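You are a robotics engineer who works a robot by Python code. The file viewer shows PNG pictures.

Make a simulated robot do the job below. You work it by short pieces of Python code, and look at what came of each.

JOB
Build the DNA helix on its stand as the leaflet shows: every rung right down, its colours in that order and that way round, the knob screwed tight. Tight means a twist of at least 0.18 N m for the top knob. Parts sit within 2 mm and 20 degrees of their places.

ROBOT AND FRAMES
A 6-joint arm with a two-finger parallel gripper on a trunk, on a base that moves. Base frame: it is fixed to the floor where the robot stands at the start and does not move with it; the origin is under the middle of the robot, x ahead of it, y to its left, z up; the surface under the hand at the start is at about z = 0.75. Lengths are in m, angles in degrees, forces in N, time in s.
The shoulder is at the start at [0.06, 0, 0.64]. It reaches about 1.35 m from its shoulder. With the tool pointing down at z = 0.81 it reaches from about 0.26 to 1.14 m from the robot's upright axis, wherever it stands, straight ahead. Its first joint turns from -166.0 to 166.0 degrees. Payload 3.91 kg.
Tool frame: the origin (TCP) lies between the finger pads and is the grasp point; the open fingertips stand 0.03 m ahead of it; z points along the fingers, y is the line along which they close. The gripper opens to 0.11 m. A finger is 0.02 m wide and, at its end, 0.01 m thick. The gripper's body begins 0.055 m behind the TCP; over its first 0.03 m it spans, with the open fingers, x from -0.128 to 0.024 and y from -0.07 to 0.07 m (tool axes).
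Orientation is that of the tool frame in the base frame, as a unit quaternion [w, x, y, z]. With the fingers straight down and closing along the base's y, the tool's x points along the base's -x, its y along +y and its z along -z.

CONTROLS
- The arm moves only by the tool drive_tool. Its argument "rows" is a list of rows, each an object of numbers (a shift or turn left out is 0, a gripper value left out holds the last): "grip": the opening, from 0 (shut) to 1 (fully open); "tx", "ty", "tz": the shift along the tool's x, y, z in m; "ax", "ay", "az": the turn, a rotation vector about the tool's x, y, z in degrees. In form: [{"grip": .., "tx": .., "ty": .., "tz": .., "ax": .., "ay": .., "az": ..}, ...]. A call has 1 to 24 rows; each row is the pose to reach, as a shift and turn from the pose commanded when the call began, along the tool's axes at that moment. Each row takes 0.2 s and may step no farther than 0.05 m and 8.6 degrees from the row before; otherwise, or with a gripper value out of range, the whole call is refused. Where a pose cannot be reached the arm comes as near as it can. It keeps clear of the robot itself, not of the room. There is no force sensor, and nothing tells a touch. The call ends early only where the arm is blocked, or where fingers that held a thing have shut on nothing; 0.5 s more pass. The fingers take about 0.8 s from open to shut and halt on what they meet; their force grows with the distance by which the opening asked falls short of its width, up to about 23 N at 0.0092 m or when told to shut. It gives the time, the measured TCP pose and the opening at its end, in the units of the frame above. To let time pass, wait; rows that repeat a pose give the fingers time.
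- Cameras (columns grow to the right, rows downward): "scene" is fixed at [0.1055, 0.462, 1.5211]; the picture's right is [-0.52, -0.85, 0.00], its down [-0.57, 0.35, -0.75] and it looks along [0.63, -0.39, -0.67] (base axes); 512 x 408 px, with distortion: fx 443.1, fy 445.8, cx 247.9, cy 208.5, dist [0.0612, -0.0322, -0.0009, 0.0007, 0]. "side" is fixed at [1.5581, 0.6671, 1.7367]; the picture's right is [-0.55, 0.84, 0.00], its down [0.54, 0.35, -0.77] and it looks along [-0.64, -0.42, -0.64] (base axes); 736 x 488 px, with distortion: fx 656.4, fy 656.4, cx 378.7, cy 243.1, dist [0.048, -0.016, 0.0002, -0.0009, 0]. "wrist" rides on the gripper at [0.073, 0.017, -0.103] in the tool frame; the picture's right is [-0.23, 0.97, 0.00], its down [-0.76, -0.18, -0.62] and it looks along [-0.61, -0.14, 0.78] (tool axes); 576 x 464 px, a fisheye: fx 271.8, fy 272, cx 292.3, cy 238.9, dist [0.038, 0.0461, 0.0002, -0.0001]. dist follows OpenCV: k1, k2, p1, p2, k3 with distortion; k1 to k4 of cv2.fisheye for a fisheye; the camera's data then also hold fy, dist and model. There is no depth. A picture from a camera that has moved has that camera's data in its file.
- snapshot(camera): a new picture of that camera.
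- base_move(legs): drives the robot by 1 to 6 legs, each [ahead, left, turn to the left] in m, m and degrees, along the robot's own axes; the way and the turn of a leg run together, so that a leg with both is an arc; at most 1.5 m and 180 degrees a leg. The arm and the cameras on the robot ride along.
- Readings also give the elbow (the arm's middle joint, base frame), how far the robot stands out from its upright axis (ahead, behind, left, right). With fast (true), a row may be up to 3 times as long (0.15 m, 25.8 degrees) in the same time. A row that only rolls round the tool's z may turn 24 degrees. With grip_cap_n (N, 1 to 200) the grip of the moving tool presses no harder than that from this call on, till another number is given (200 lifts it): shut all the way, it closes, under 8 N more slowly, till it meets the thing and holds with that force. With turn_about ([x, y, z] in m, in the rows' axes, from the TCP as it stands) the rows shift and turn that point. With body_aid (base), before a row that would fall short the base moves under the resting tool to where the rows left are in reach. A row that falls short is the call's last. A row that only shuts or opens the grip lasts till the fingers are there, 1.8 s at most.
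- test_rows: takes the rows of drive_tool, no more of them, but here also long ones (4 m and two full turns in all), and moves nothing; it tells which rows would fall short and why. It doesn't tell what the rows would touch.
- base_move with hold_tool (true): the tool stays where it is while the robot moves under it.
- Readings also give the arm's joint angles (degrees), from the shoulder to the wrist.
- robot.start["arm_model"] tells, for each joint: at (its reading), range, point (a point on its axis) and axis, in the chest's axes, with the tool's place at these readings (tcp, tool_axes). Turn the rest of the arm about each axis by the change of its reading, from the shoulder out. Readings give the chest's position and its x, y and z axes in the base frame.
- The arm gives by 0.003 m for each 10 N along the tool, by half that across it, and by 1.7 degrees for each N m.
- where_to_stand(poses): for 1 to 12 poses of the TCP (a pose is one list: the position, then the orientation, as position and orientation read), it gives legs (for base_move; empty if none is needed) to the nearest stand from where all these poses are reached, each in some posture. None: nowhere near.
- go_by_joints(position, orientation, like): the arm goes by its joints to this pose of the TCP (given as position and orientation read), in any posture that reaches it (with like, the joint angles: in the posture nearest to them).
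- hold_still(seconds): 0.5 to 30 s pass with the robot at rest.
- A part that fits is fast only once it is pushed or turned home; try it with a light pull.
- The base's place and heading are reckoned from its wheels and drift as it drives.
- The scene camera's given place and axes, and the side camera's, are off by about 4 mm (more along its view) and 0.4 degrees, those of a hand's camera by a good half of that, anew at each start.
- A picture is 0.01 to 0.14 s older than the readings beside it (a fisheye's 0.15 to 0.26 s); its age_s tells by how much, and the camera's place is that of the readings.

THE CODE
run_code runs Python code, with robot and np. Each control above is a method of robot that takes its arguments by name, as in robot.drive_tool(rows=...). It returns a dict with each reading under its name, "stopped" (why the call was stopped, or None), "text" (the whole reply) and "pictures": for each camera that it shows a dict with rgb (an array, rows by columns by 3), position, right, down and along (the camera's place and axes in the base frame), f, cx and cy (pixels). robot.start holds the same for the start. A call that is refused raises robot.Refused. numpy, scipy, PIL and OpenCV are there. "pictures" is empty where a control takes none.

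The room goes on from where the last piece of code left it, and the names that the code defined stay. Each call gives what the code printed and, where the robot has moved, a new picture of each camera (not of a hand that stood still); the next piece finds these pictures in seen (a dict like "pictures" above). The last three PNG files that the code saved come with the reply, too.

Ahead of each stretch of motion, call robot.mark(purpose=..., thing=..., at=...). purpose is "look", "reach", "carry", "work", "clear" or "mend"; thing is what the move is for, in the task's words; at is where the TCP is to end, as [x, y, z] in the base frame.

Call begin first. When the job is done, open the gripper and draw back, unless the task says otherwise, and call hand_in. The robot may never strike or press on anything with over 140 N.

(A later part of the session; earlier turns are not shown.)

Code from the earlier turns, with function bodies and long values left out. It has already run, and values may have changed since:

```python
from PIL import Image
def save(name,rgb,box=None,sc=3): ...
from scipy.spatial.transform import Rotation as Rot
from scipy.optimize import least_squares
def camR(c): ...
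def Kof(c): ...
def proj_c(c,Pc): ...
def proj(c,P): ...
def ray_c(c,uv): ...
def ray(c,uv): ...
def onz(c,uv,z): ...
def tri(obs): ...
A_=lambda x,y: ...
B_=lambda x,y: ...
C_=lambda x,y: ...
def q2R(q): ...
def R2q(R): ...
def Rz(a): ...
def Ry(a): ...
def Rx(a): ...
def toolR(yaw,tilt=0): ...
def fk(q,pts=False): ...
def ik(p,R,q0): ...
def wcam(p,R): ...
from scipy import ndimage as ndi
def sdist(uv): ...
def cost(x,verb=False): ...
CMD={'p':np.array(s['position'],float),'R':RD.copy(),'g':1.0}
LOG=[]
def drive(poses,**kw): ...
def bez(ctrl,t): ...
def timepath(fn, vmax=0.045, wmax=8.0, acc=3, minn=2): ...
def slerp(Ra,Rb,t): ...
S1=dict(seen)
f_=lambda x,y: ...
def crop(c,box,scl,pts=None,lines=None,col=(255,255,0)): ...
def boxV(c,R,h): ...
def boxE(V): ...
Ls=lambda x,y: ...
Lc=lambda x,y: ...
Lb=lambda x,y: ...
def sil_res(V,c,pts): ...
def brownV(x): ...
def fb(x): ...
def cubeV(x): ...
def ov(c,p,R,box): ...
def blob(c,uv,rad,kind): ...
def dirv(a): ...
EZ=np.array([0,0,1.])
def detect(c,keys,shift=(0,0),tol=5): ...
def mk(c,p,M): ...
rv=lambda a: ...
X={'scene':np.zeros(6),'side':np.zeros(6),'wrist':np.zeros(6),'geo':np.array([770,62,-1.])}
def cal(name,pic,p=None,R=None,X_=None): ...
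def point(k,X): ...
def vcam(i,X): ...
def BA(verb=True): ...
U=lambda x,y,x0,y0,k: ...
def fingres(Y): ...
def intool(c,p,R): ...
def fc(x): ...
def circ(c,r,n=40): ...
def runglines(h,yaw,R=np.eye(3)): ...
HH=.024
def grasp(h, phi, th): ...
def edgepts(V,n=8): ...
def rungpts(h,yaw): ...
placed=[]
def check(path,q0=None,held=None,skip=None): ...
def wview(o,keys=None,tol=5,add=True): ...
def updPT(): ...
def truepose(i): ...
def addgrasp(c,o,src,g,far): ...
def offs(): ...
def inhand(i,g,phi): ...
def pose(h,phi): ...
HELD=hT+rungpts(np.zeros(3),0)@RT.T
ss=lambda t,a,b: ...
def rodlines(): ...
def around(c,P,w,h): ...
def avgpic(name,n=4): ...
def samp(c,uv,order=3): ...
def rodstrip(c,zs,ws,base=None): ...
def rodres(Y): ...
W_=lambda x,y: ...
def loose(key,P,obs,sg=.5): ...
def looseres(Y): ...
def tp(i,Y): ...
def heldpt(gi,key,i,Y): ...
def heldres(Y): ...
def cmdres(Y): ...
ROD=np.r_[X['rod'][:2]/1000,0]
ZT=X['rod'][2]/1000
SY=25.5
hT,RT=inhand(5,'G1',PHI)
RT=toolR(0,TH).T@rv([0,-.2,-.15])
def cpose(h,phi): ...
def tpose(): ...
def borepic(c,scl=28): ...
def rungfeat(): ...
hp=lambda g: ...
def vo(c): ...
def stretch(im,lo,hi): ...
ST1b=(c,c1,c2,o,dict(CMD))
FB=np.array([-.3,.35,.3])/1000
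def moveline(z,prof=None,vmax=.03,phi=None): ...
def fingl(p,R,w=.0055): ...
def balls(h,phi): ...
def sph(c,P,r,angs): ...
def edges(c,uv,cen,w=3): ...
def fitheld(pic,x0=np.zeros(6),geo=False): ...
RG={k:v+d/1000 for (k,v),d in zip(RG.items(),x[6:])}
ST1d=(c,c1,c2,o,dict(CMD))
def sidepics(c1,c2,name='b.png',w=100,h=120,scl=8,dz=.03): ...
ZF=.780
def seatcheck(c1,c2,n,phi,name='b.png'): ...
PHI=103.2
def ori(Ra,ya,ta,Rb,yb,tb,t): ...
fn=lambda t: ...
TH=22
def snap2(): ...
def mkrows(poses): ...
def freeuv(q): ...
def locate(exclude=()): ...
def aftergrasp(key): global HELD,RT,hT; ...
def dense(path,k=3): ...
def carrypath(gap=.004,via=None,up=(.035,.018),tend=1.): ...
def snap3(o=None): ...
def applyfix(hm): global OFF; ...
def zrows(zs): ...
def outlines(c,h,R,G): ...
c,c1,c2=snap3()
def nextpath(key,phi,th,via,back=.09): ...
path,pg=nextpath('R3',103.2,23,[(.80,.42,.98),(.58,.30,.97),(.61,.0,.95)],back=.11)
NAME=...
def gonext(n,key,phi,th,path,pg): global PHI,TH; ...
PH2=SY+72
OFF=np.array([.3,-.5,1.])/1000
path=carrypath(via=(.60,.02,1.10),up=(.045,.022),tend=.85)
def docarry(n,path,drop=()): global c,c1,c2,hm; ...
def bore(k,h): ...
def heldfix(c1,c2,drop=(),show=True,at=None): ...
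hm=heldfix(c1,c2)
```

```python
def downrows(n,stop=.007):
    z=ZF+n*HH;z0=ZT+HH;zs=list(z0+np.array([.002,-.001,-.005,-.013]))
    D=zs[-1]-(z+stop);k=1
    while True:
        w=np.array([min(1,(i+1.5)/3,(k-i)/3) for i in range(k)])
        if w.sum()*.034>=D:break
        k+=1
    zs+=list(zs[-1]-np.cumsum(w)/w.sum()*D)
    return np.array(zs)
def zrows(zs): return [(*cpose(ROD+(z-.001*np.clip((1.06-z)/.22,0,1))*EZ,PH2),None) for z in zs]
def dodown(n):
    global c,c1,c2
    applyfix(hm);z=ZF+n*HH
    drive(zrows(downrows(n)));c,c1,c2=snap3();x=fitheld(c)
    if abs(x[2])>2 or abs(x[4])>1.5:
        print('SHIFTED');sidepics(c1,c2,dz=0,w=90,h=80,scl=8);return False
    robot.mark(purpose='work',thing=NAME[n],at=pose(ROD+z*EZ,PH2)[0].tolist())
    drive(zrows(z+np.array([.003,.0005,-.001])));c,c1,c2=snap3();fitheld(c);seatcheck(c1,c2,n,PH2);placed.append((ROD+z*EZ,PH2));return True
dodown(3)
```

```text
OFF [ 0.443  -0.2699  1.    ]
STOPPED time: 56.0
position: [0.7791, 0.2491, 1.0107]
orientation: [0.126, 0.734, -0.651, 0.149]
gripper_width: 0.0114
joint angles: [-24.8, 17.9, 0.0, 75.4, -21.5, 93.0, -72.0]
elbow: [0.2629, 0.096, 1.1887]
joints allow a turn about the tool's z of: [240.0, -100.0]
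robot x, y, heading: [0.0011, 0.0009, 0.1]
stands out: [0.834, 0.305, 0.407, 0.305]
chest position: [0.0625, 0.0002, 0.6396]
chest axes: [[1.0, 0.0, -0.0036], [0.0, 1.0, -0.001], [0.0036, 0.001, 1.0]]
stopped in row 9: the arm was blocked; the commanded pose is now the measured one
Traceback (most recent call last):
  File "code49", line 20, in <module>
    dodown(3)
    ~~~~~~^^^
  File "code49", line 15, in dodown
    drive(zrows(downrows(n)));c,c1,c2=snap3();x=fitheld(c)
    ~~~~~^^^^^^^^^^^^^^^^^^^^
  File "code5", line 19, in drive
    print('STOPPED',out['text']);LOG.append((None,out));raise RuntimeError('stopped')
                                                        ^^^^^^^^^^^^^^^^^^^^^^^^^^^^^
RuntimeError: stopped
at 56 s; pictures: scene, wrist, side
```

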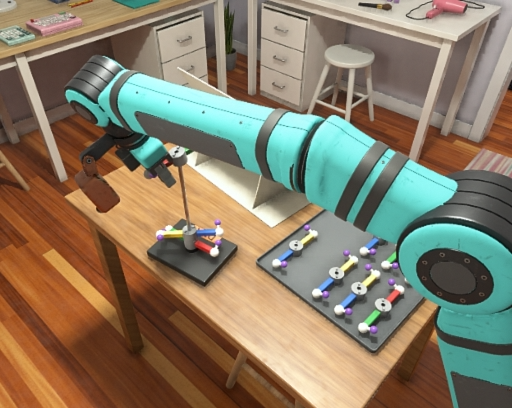

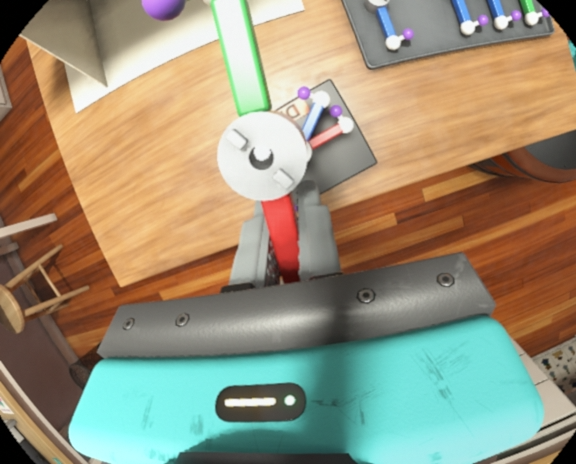

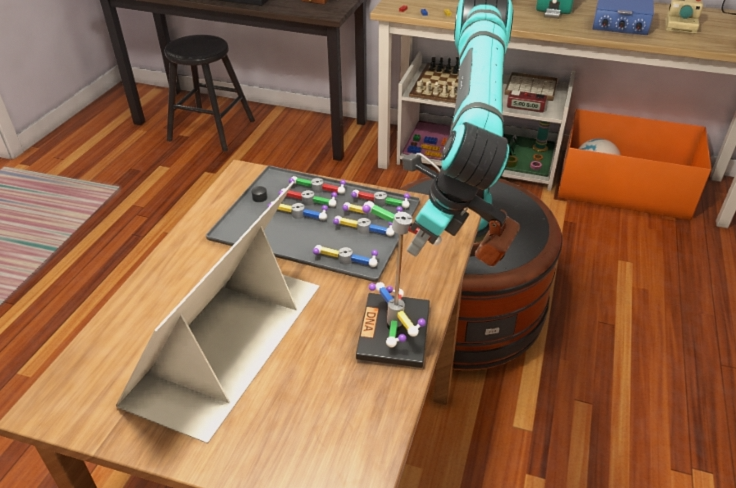

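```python
o=LOG[-1][1];CMD['p']=np.array(o['position']);CMD['R']=q2R(o['orientation']);OFF0=OFF.copy();OFF=np.zeros(3)
c,c1,c2=snap3();J1=(c,c1,c2,o)
p,R=tpose();print(Rot.from_matrix(R@toolR(PH2,TH).T).as_rotvec(degrees=True),(p+R@hT-ROD)*1000)
SC=np.array([ROD+Rz(SY)@[a*.085,b*.065,0]+.768*EZ for a,b in[(1,1),(1,-1),(-1,-1),(-1,1),(1,1)]])
RL=[np.array([ROD+ZF*EZ,ROD+ZT*EZ]),circ(ROD+ZT*EZ,.003)]
Image.fromarray(np.hstack([crop(k,around(k,ROD+1.03*EZ+.02*dirv(PH2),100,100),8,lines=RL) for k in(c1,c2)])).save('a.png')
Image.fromarray(np.vstack([np.hstack([crop(k,around(k,ROD+.79*EZ,110,100),7,lines=RL+[SC]) for k in K]) for K in((c1,c2),ST1b[1:3])])).save('b.png')
Image.fromarray(crop(c,(130,0,400,300),4)).save('c.png')
```

```text
[ 0.5983 -0.3691 -0.5864] [  -0.1213    0.3414 1000.4463]
at 56 s; pictures: a.png, b.png, c.png
```

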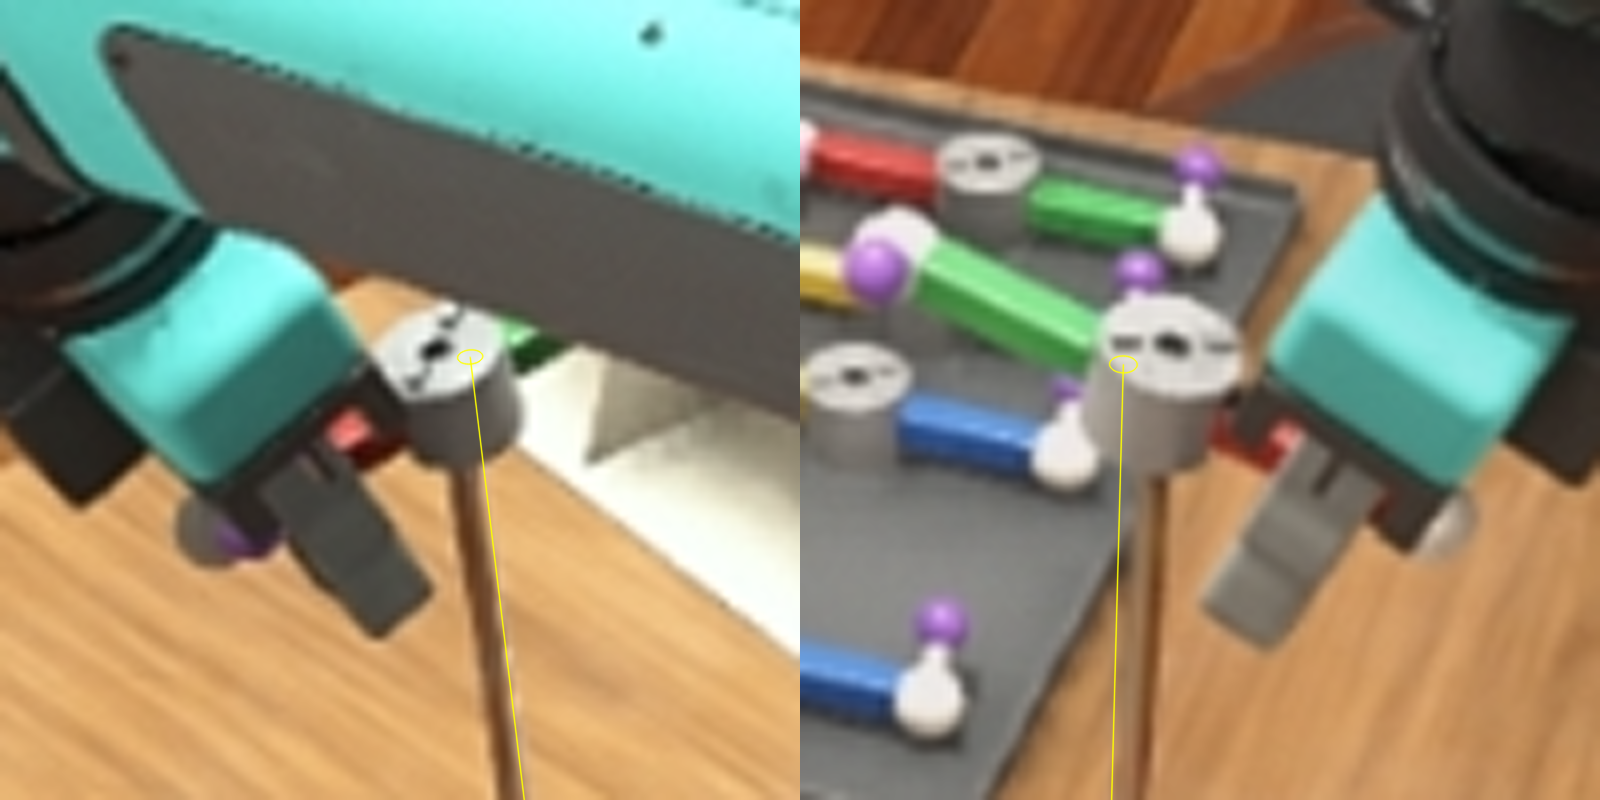

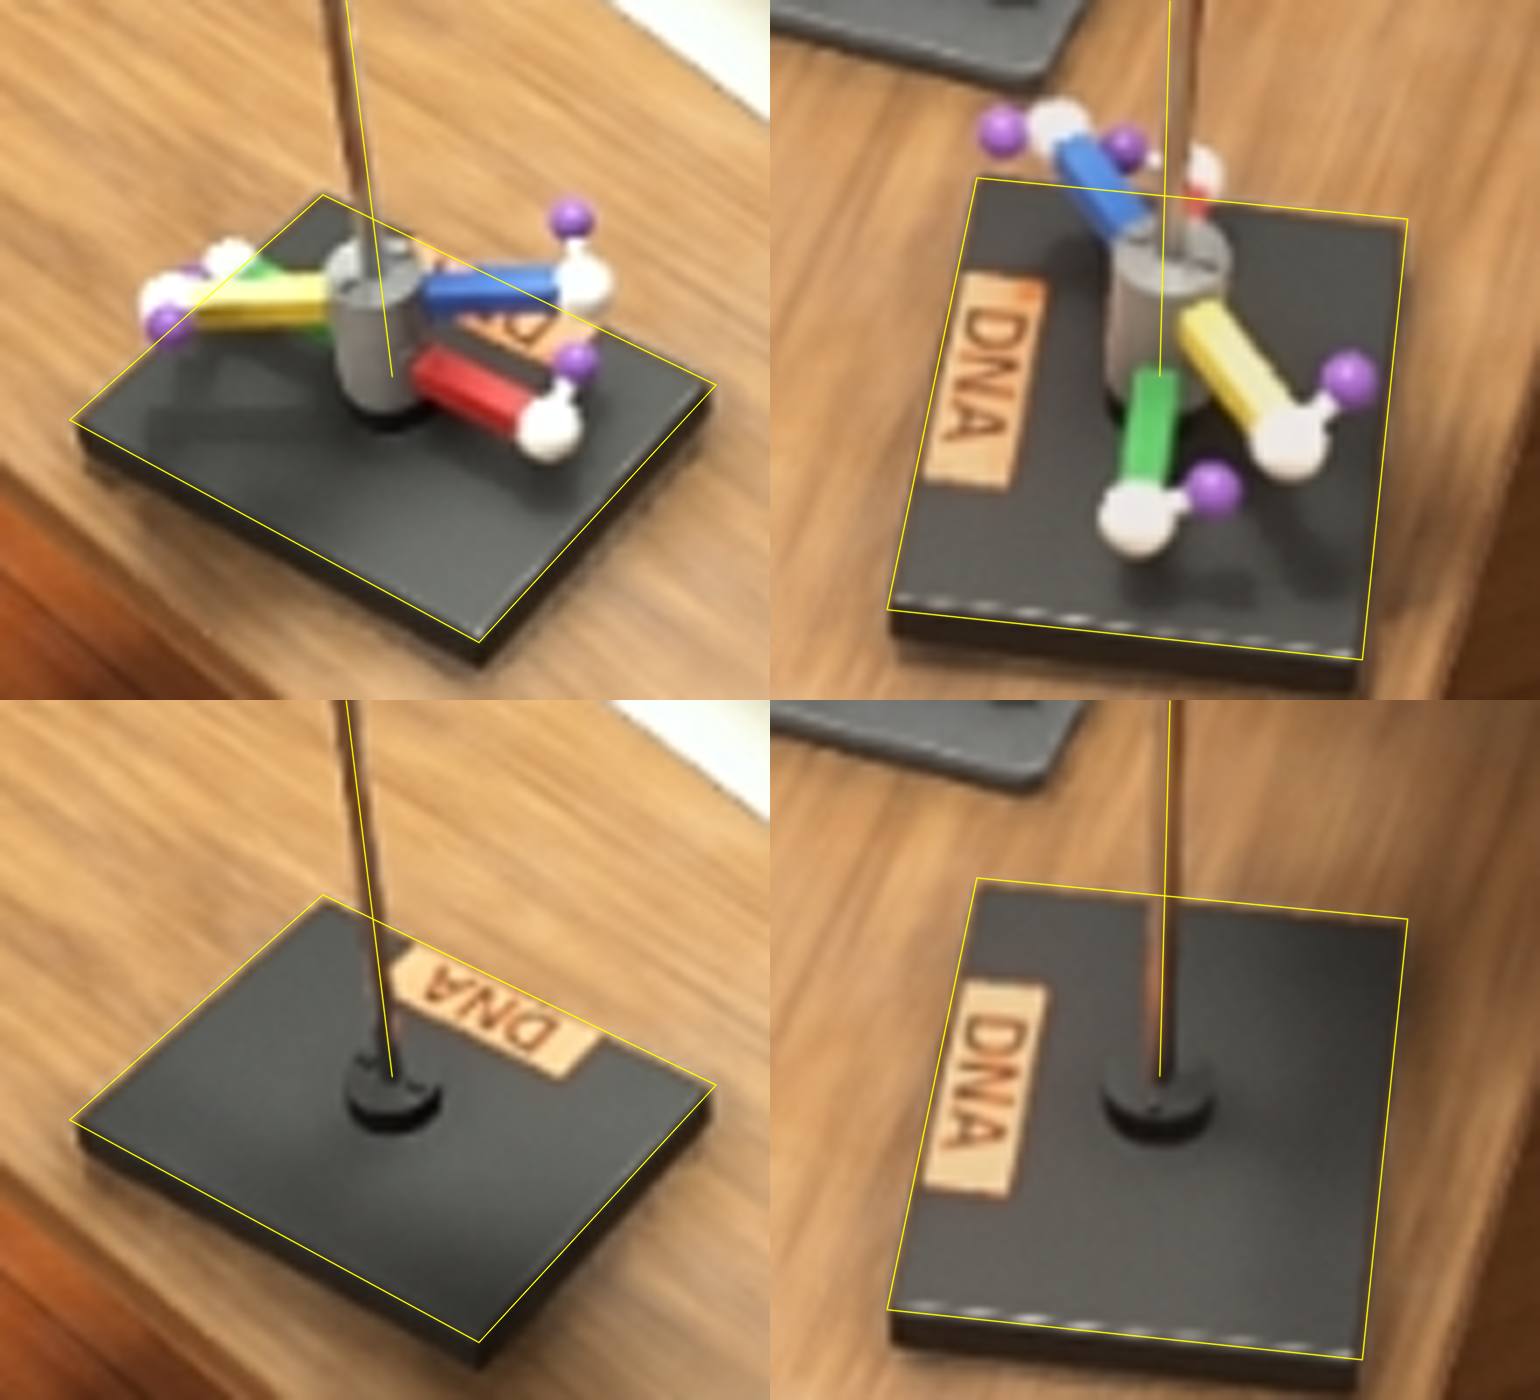

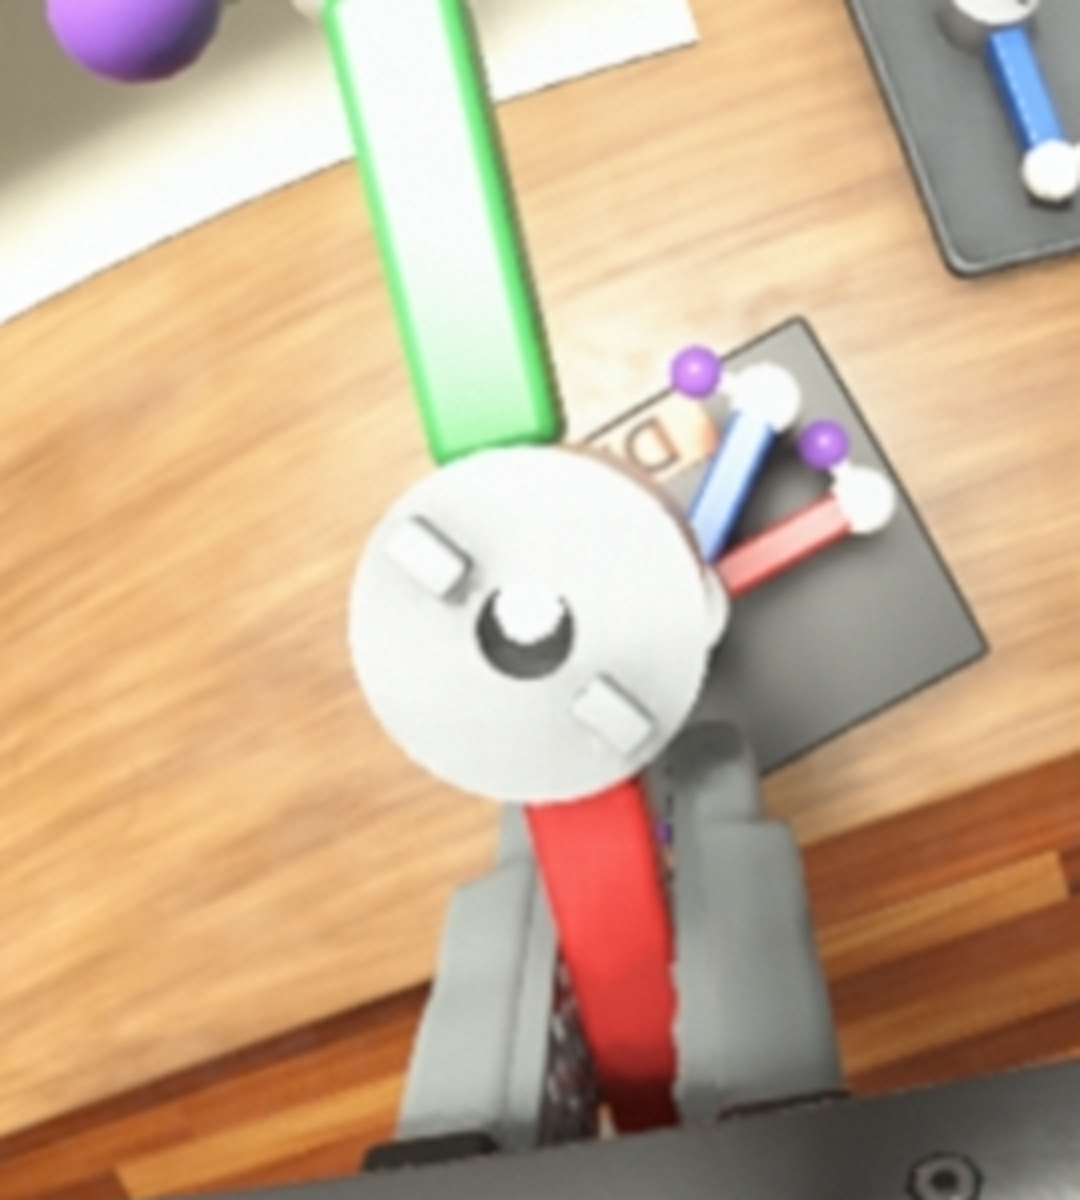

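```python
f=rungfeat()
def outl2(c,h,R):
    P=h+R@f['p1']
    return [(sph(c,P,RG['rp'],np.arange(10,180,8)),P),(h+np.array([RG['rh']*dirv(a) for a in list(np.arange(-165,60,5))])@R.T,h)]
hp_,e_=tri([(c,U(525,630,130,0,4)),(c2,np.array(around(c2,ROD+1.03*EZ+.02*dirv(PH2),100,100)[:2])+U(372,344,0,0,8)),(c1,np.array(around(c1,ROD+1.03*EZ+.02*dirv(PH2),100,100)[:2])+U(434,350,0,0,8))]);print(hp_,e_)
pp_,e_=tri([(c,U(133,0,130,0,4)),(c2,np.array(around(c2,ROD+1.03*EZ+.02*dirv(PH2),100,100)[:2])+U(77,270,0,0,8))]);print(pp_,e_,np.linalg.norm(pp_-hp_),np.degrees(np.arcsin((pp_-hp_)[2]/.063)))
def fit2(c,h0,R0_,x=np.zeros(6)):
    mod=lambda x:outl2(c,h0+x[:3]/1000,R0_@rv(x[3:]))
    for w in (5,3,2,2):
        E=[edges(c,proj(c,a),proj(c,b),w) for a,b in mod(x)];e=np.vstack([a for a,b in E]);n=np.vstack([b for a,b in E]);ok=e[:,1]>2
        r=least_squares(lambda x:np.r_[(((np.vstack([proj(c,a) for a,b in mod(x)])-e)*n).sum(1))[ok],x*[.05,.05,.05,1,.05,.05]],x,loss='soft_l1',f_scale=.3);x=r.x
    print(x.round(2),np.median(abs(r.fun)).round(2));return h0+x[:3]/1000,R0_@rv(x[3:])
hJ,RJ=fit2(c,hp_,R@RT@rv([0,14,0]));print(hJ,Rot.from_matrix(Rz(PH2).T@RJ).as_rotvec(degrees=True))
# rod lean: tipping about the stand's long edge
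edge=ROD+.065*dirv(SY+90)+.751*EZ
def leanpt(P,a): return edge+rv(-a*dirv(SY))@(P-edge)
ws2=np.arange(-.02,.02,.0001)
for z in (.88,.92,.96,1.0):
    im,n=rodstrip(c1,np.arange(z-.01,z+.01,.0005),ws2);g=np.gradient(im.mean((0,2)));w=(ws2[g.argmin()]+ws2[g.argmax()])/2
    im,n=rodstrip(ST1b[1],np.arange(z-.01,z+.01,.0005),ws2);g=np.gradient(im.mean((0,2)));w0=(ws2[g.argmin()]+ws2[g.argmax()])/2
    print(z,'lean',np.degrees((w-w0)/(n@dirv(SY+90))/(z-.751)))
LEAN=1.9;tipJ=leanpt(ROD+ZT*EZ,LEAN);print('tip',tipJ,'in rung frame',RJ.T@(tipJ-hJ)*1000,proj(c,tipJ),U(528,610,130,0,4))
RL2=[np.array([leanpt(ROD+ZF*EZ,LEAN),tipJ])]+runglines(hJ,0,RJ)
Image.fromarray(np.hstack([crop(k,around(k,ROD+1.02*EZ+.02*dirv(PH2),100,100),8,lines=RL2) for k in(c1,c2)])).save('a.png')
print('bar in tool',[R.T@(hJ+RJ@[a,0,-.012]-p) for a in(0,.036,.066)],'purple',R.T@(hJ+RJ@f['p0']-p))
```

```text
[0.7819 0.214  1.0424] [array([1.4, 0.5]), array([-0.2,  0.1]), array([-0.1, -0.2])]
[0.8082 0.1552 1.055 ] [array([0.2, 0.6]), array([-0.1, -0.1])] 0.06564009043278114 11.538079642146004
code30:9: RuntimeWarning: invalid value encountered in divide
  return uv+n*((g*t).sum(1)/g.sum(1))[:,None],n
[ 0.54 -0.12 -0.19  0.   -2.06 -1.54] 0.1
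[0.7824 0.2139 1.0422] [-0.6098 11.2765 -1.9826]
0.88 lean 1.704818426287483
0.92 lean 1.6450536628784984
0.96 lean 1.7272887242235646
1.0 lean 1.6831158048116708
tip [0.7809 0.2125 1.0369] in rung frame [-0.121   1.752  -5.4235] [[267.5717 153.4784]] [261.625 152.125]
bar in tool [array([ 0.0424,  0.0007, -0.0039]), array([ 0.0071, -0.0002, -0.0109]), array([-0.0223, -0.0009, -0.0167])] purple [-0.0175  0.0193 -0.0277]
at 56 s; pictures: a.png
```

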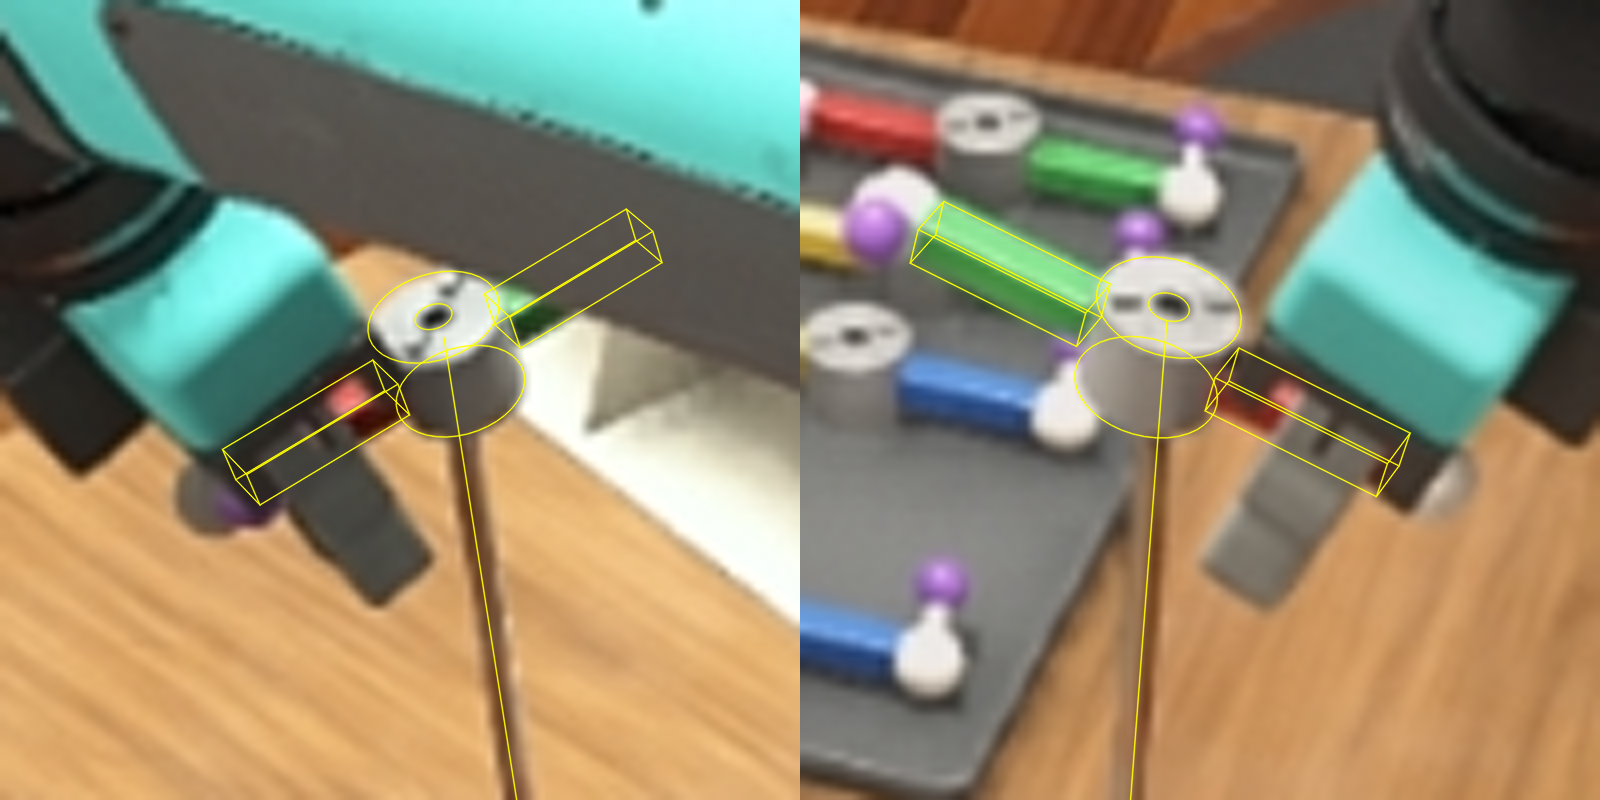

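```python
k=ST1d[0];Image.fromarray(crop(k,(190,78,290,160),12)).save('a.png')
Image.fromarray(np.hstack([crop(c,(242,138,282,178),20),stretch(crop(c,(242,138,282,178),20),170,255)])).save('b.png')
```

```text
at 56 s; pictures: a.png, b.png
```

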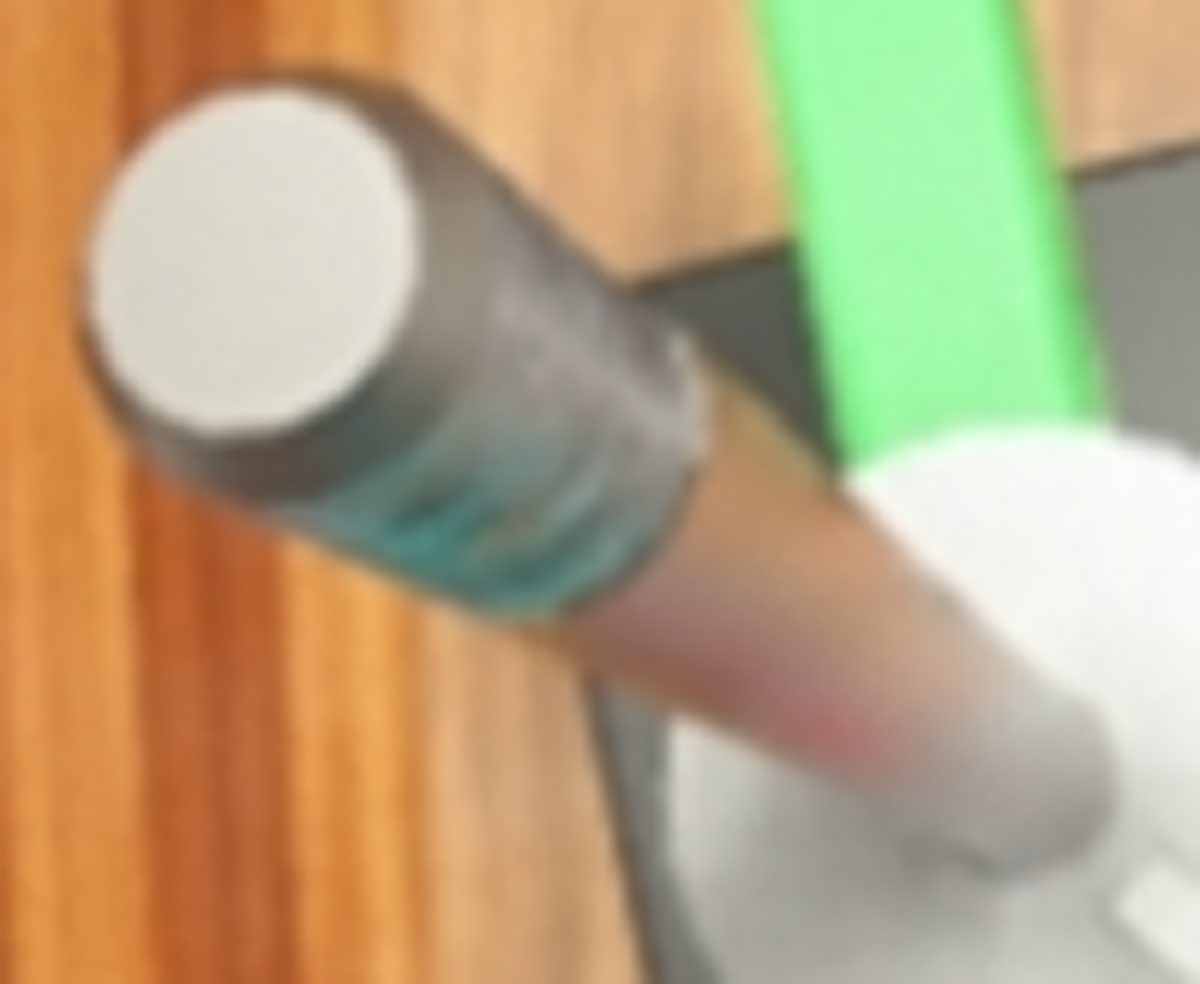

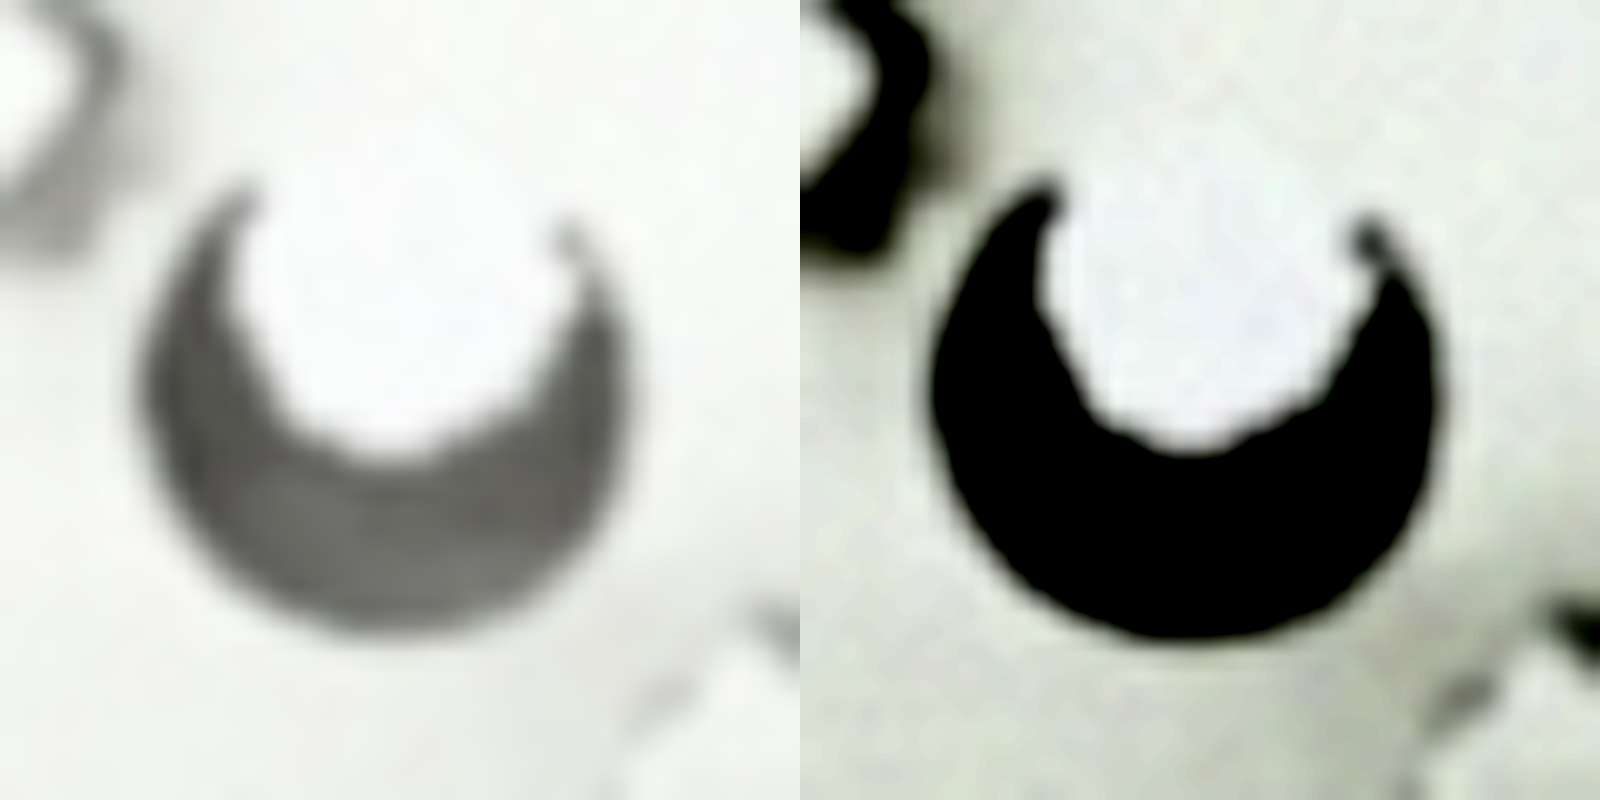

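```python
hT=R.T@(hJ-p);RT=R.T@RJ
tipN=hJ+RJ@np.array([-.0008,0,-.0054]);LEAN=1.7
tipF=tipN-(leanpt(ROD+ZT*EZ,LEAN)-(ROD+ZT*EZ));print(tipF,ROD,ZT)
piv=np.array([0,0,-.012]);P0_=hJ+RJ@piv;RF=Rz(PH2-2);P1_=np.r_[(tipF[:2]*.6+ROD[:2]*.4),ZT+.009]+piv
rows=[]
for t in (.1,.28,.5,.72,.9,1):
    Rr=slerp(RJ,RF,t);h=P0_+(P1_-P0_)*t-Rr@piv;Rt_=Rr@RT.T;rows.append((h-Rt_@hT,Rt_,None))
robot.mark(purpose='mend',thing=NAME[3],at=rows[-1][0].tolist())
o=drive(rows)
c,c1,c2=snap3();p,R=tpose();h_,R_=fit2(c,p+R@hT,R@RT)
Image.fromarray(np.hstack([crop(k,around(k,ROD+1.02*EZ+.02*dirv(PH2),100,70),7,lines=RL+runglines(h_,0,R_)) for k in(c1,c2)])).save('a.png')
Image.fromarray(np.hstack([crop(k,around(k,ROD+.79*EZ,110,100),7,lines=RL+[SC]) for k in (c1,c2)])).save('b.png')
Image.fromarray(crop(c,(242,138,282,178),12)).save('c.png')
```

```text
[0.7863 0.2044 1.0353] [0.785 0.204 0.   ] 1.0349234087330268
t 57.5 pos [0.7801, 0.2438, 1.022] err mm [-1.4 -1.1  2.1] deg [-0.86 -0.09  0.38] w 0.0114 q [-21.9, 17.0, 0.0, 74.5, -11.6, 91.5, -75.4]
[ 0.41 -0.2  -1.14  0.   -1.7   0.57] 0.08
at 58 s; pictures: scene, wrist, side, a.png, b.png, c.png
```

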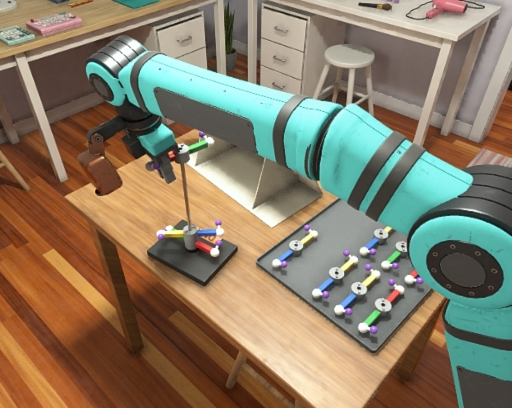

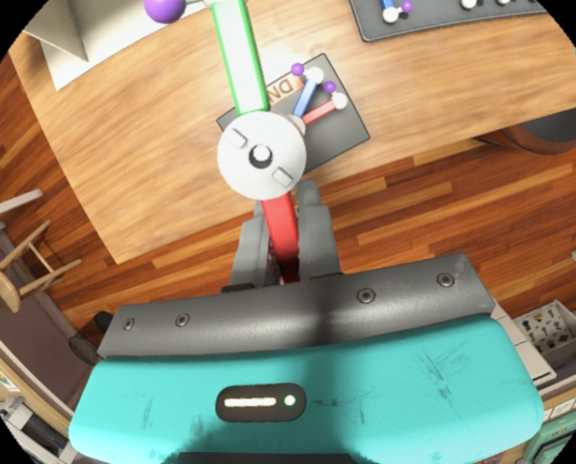

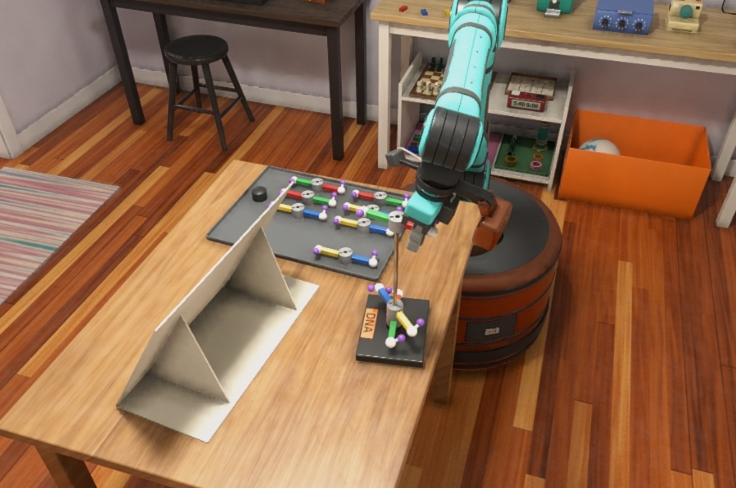

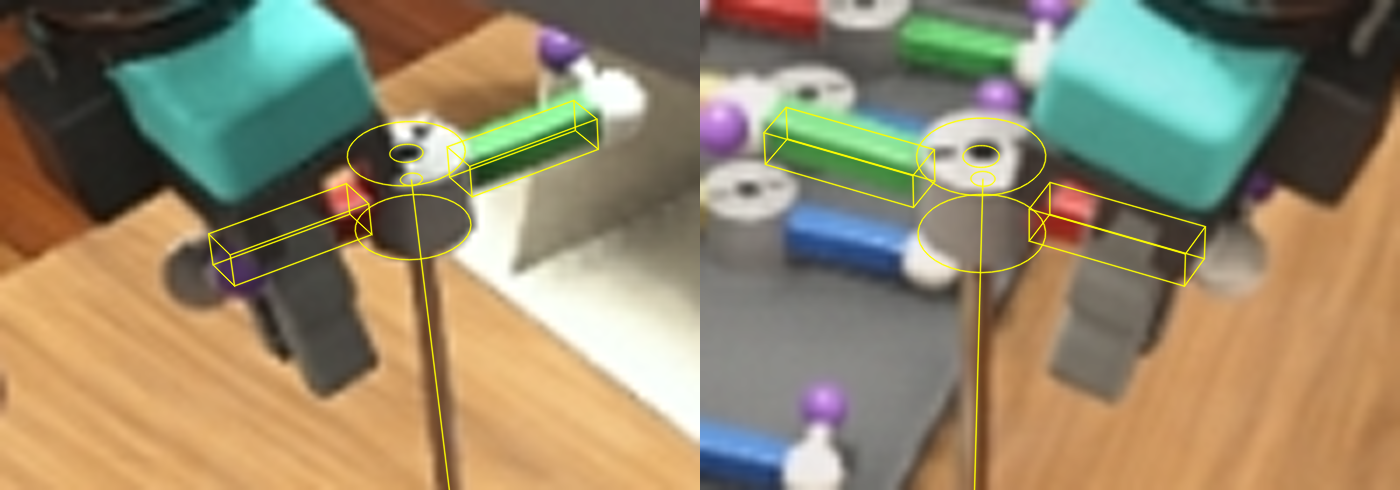

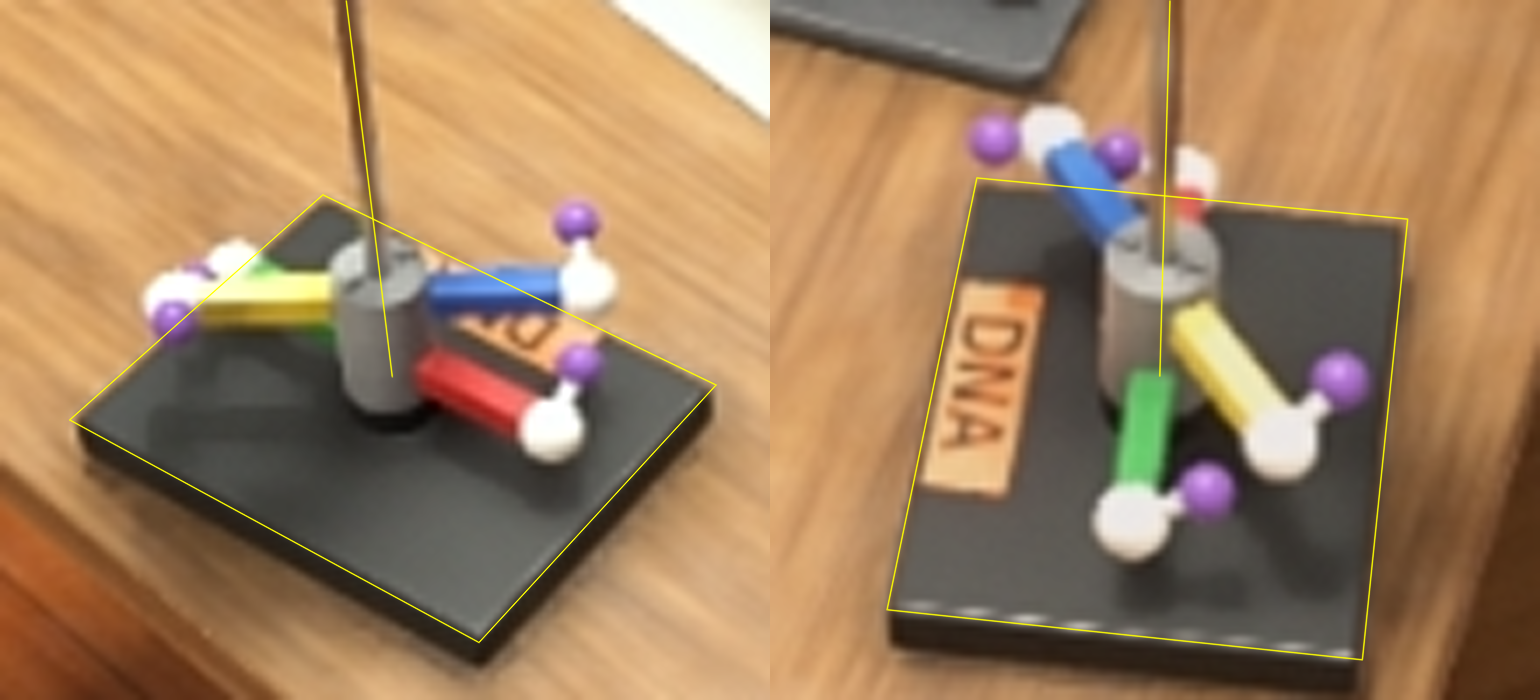

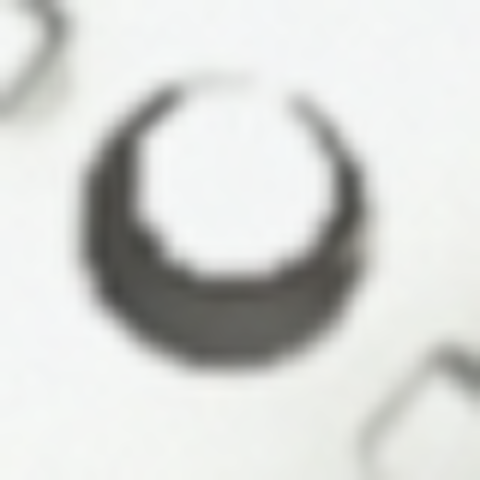

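```python
hT=R.T@(h_-p);RT=R.T@R_
ZTAB=.751
def line_edge(k,a,b,z,w=3):
    A,B=onz(k,a,z),onz(k,b,z);L=np.linspace(A,B,40);n=np.cross(B-A,EZ);n/=np.linalg.norm(n)
    e,_=edges(k,proj(k,L),proj(k,L+.01*n),w);P=onz(k,e,z);m=P.mean(0);d=np.linalg.svd(P-m)[2][0];d*=np.sign(d[0])
    print('edge',m,'dir',np.degrees(np.arctan2(d[1],d[0])),'y at .60/.70',m[1]+(np.array([.6,.7])-m[0])*d[1]/d[0],'sd',((P-m)@np.cross(d,EZ)).std());return m,d
k6=vcam(6,X)
m,d=line_edge(k6,(231,70),(233,230),ZTAB)
line_edge(cal('scene',S1['scene']),(150,268),(290,385),ZTAB,5)
line_edge(cal('side',S1['side']),(478,215),(445,335),ZTAB,5)
E=np.array([m-.4*d,m+.3*d])
Image.fromarray(crop(cal('scene',S1['scene']),(120,220,340,408),4,lines=[np.linspace(*E,20)])).save('a.png')
Image.fromarray(crop(c2,(380,180,520,380),4,lines=[np.linspace(*E,20)])).save('b.png')
```

```text
edge [0.7887 0.306  0.751 ] dir 14.577224958415345 y at .60/.70 [0.2569 0.2829] sd 0.0019823612377515166
edge [0.5988 0.2507 0.751 ] dir 16.35388789844351 y at .60/.70 [0.251  0.2804] sd 0.0003664362426103635
edge [0.54   0.2359 0.751 ] dir 15.865654421501132 y at .60/.70 [0.253  0.2814] sd 0.0022639540706814077
at 58 s; pictures: a.png, b.png
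```

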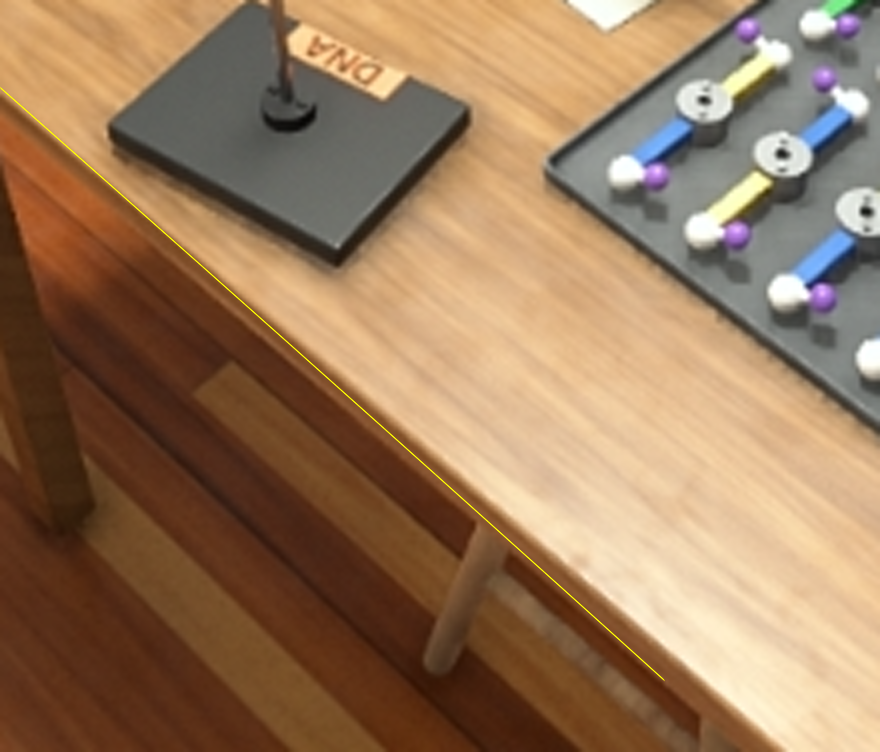

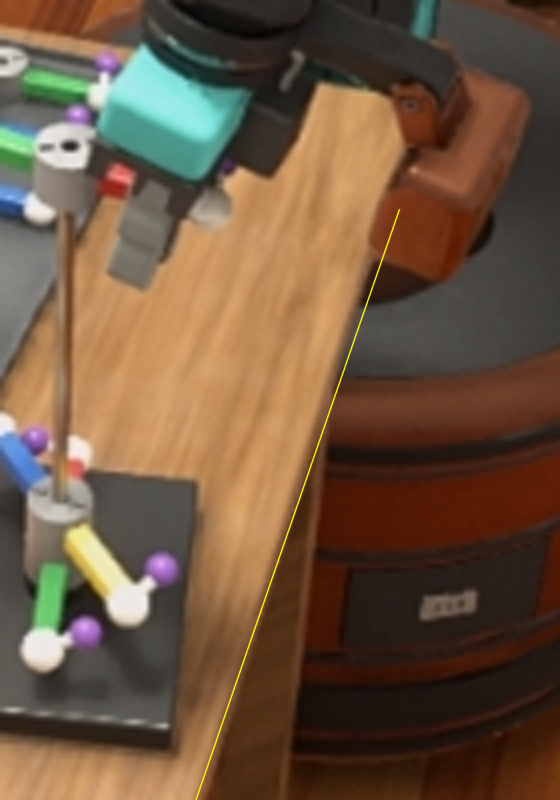

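```python
print('fingertip corners in rung frame',(np.array([[.0096,0,.03],[-.0096,0,.03]])-hT)@RT*1000)
HELD=hT+rungpts(np.zeros(3),0)@RT.T
PE=106.3;EDGE=np.array([.6,.2535,ZTAB])
hS=EDGE-.0175*dirv(PE)+HH*EZ;print(hS)
pa,Ra=CMD['p'].copy(),CMD['R'].copy()
OFF=np.array([-.8,-.8,2.3])/1000;ROFF=rv([-.75,-.1,.3])
pe,Re=cpose(hS+.038*EZ+.002*dirv(PE),PE)
pb=pa+.022*EZ
path=[(pa+d*EZ,Ra,None) for d in(.003,.008,.015,.022)]+timepath(lambda t:(bez([pb,pb+.04*EZ,np.r_[pe[:2],1.06],pe+.08*EZ,pe],t),slerp(Ra,Re,ss(t,.1,.9)),None))
a,b=path[-2:];path=path[:-1]+[(a[0]*.2+b[0]*.8,b[1],None),b]
check(dense(path),held=HELD);print(robot.test_rows(rows=mkrows(path))['text']);print(np.array([p+R@hT-ROD-(ZT+HH)*EZ for p,R,g in path[:8]]))
robot.mark(purpose='mend',thing=NAME[3],at=pose(hS,PE)[0].tolist())
o=drive(path[:4]);c,c1,c2=snap3()
Image.fromarray(np.hstack([crop(k,around(k,ROD+.92*EZ,110,190),4,lines=RL+[SC]) for k in (c1,c2)])).save('b.png')
Image.fromarray(crop(c,(242,138,282,178),12)).save('c.png')
```

```text
fingertip corners in rung frame [[ 24.3628   0.1544 -51.194 ]
 [ 43.0783   0.4236 -55.4714]]
[0.6049 0.2367 0.775 ]
n 48 close: {('tip', 'rod'): (0.025, 0), ('held', 'rod'): (0.015, 9)} qmin [-31.   4.   0.  71. -13.  64. -76.] qmax [-22.  18.   0. 113. -11.  95. -69.] dq 2.0
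every row is in reach
[[ 0.0012  0.0001 -0.0131]
 [ 0.0012  0.0001 -0.0081]
 [ 0.0012  0.0001 -0.0011]
 [ 0.0012  0.0001  0.0059]
 [-0.0064  0.0014  0.0168]
 [-0.0334  0.0063  0.0201]
 [-0.0721  0.0135  0.0077]
 [-0.1054  0.0199 -0.0159]]
t 58.9 pos [0.78, 0.2443, 1.0441] err mm [-1.5 -0.6  2.2] deg [-0.87  0.07  0.37] w 0.0114 q [-21.8, 17.2, 0.0, 71.8, -11.5, 94.0, -75.9]
at 59 s; pictures: scene, wrist, side, b.png, c.png
```

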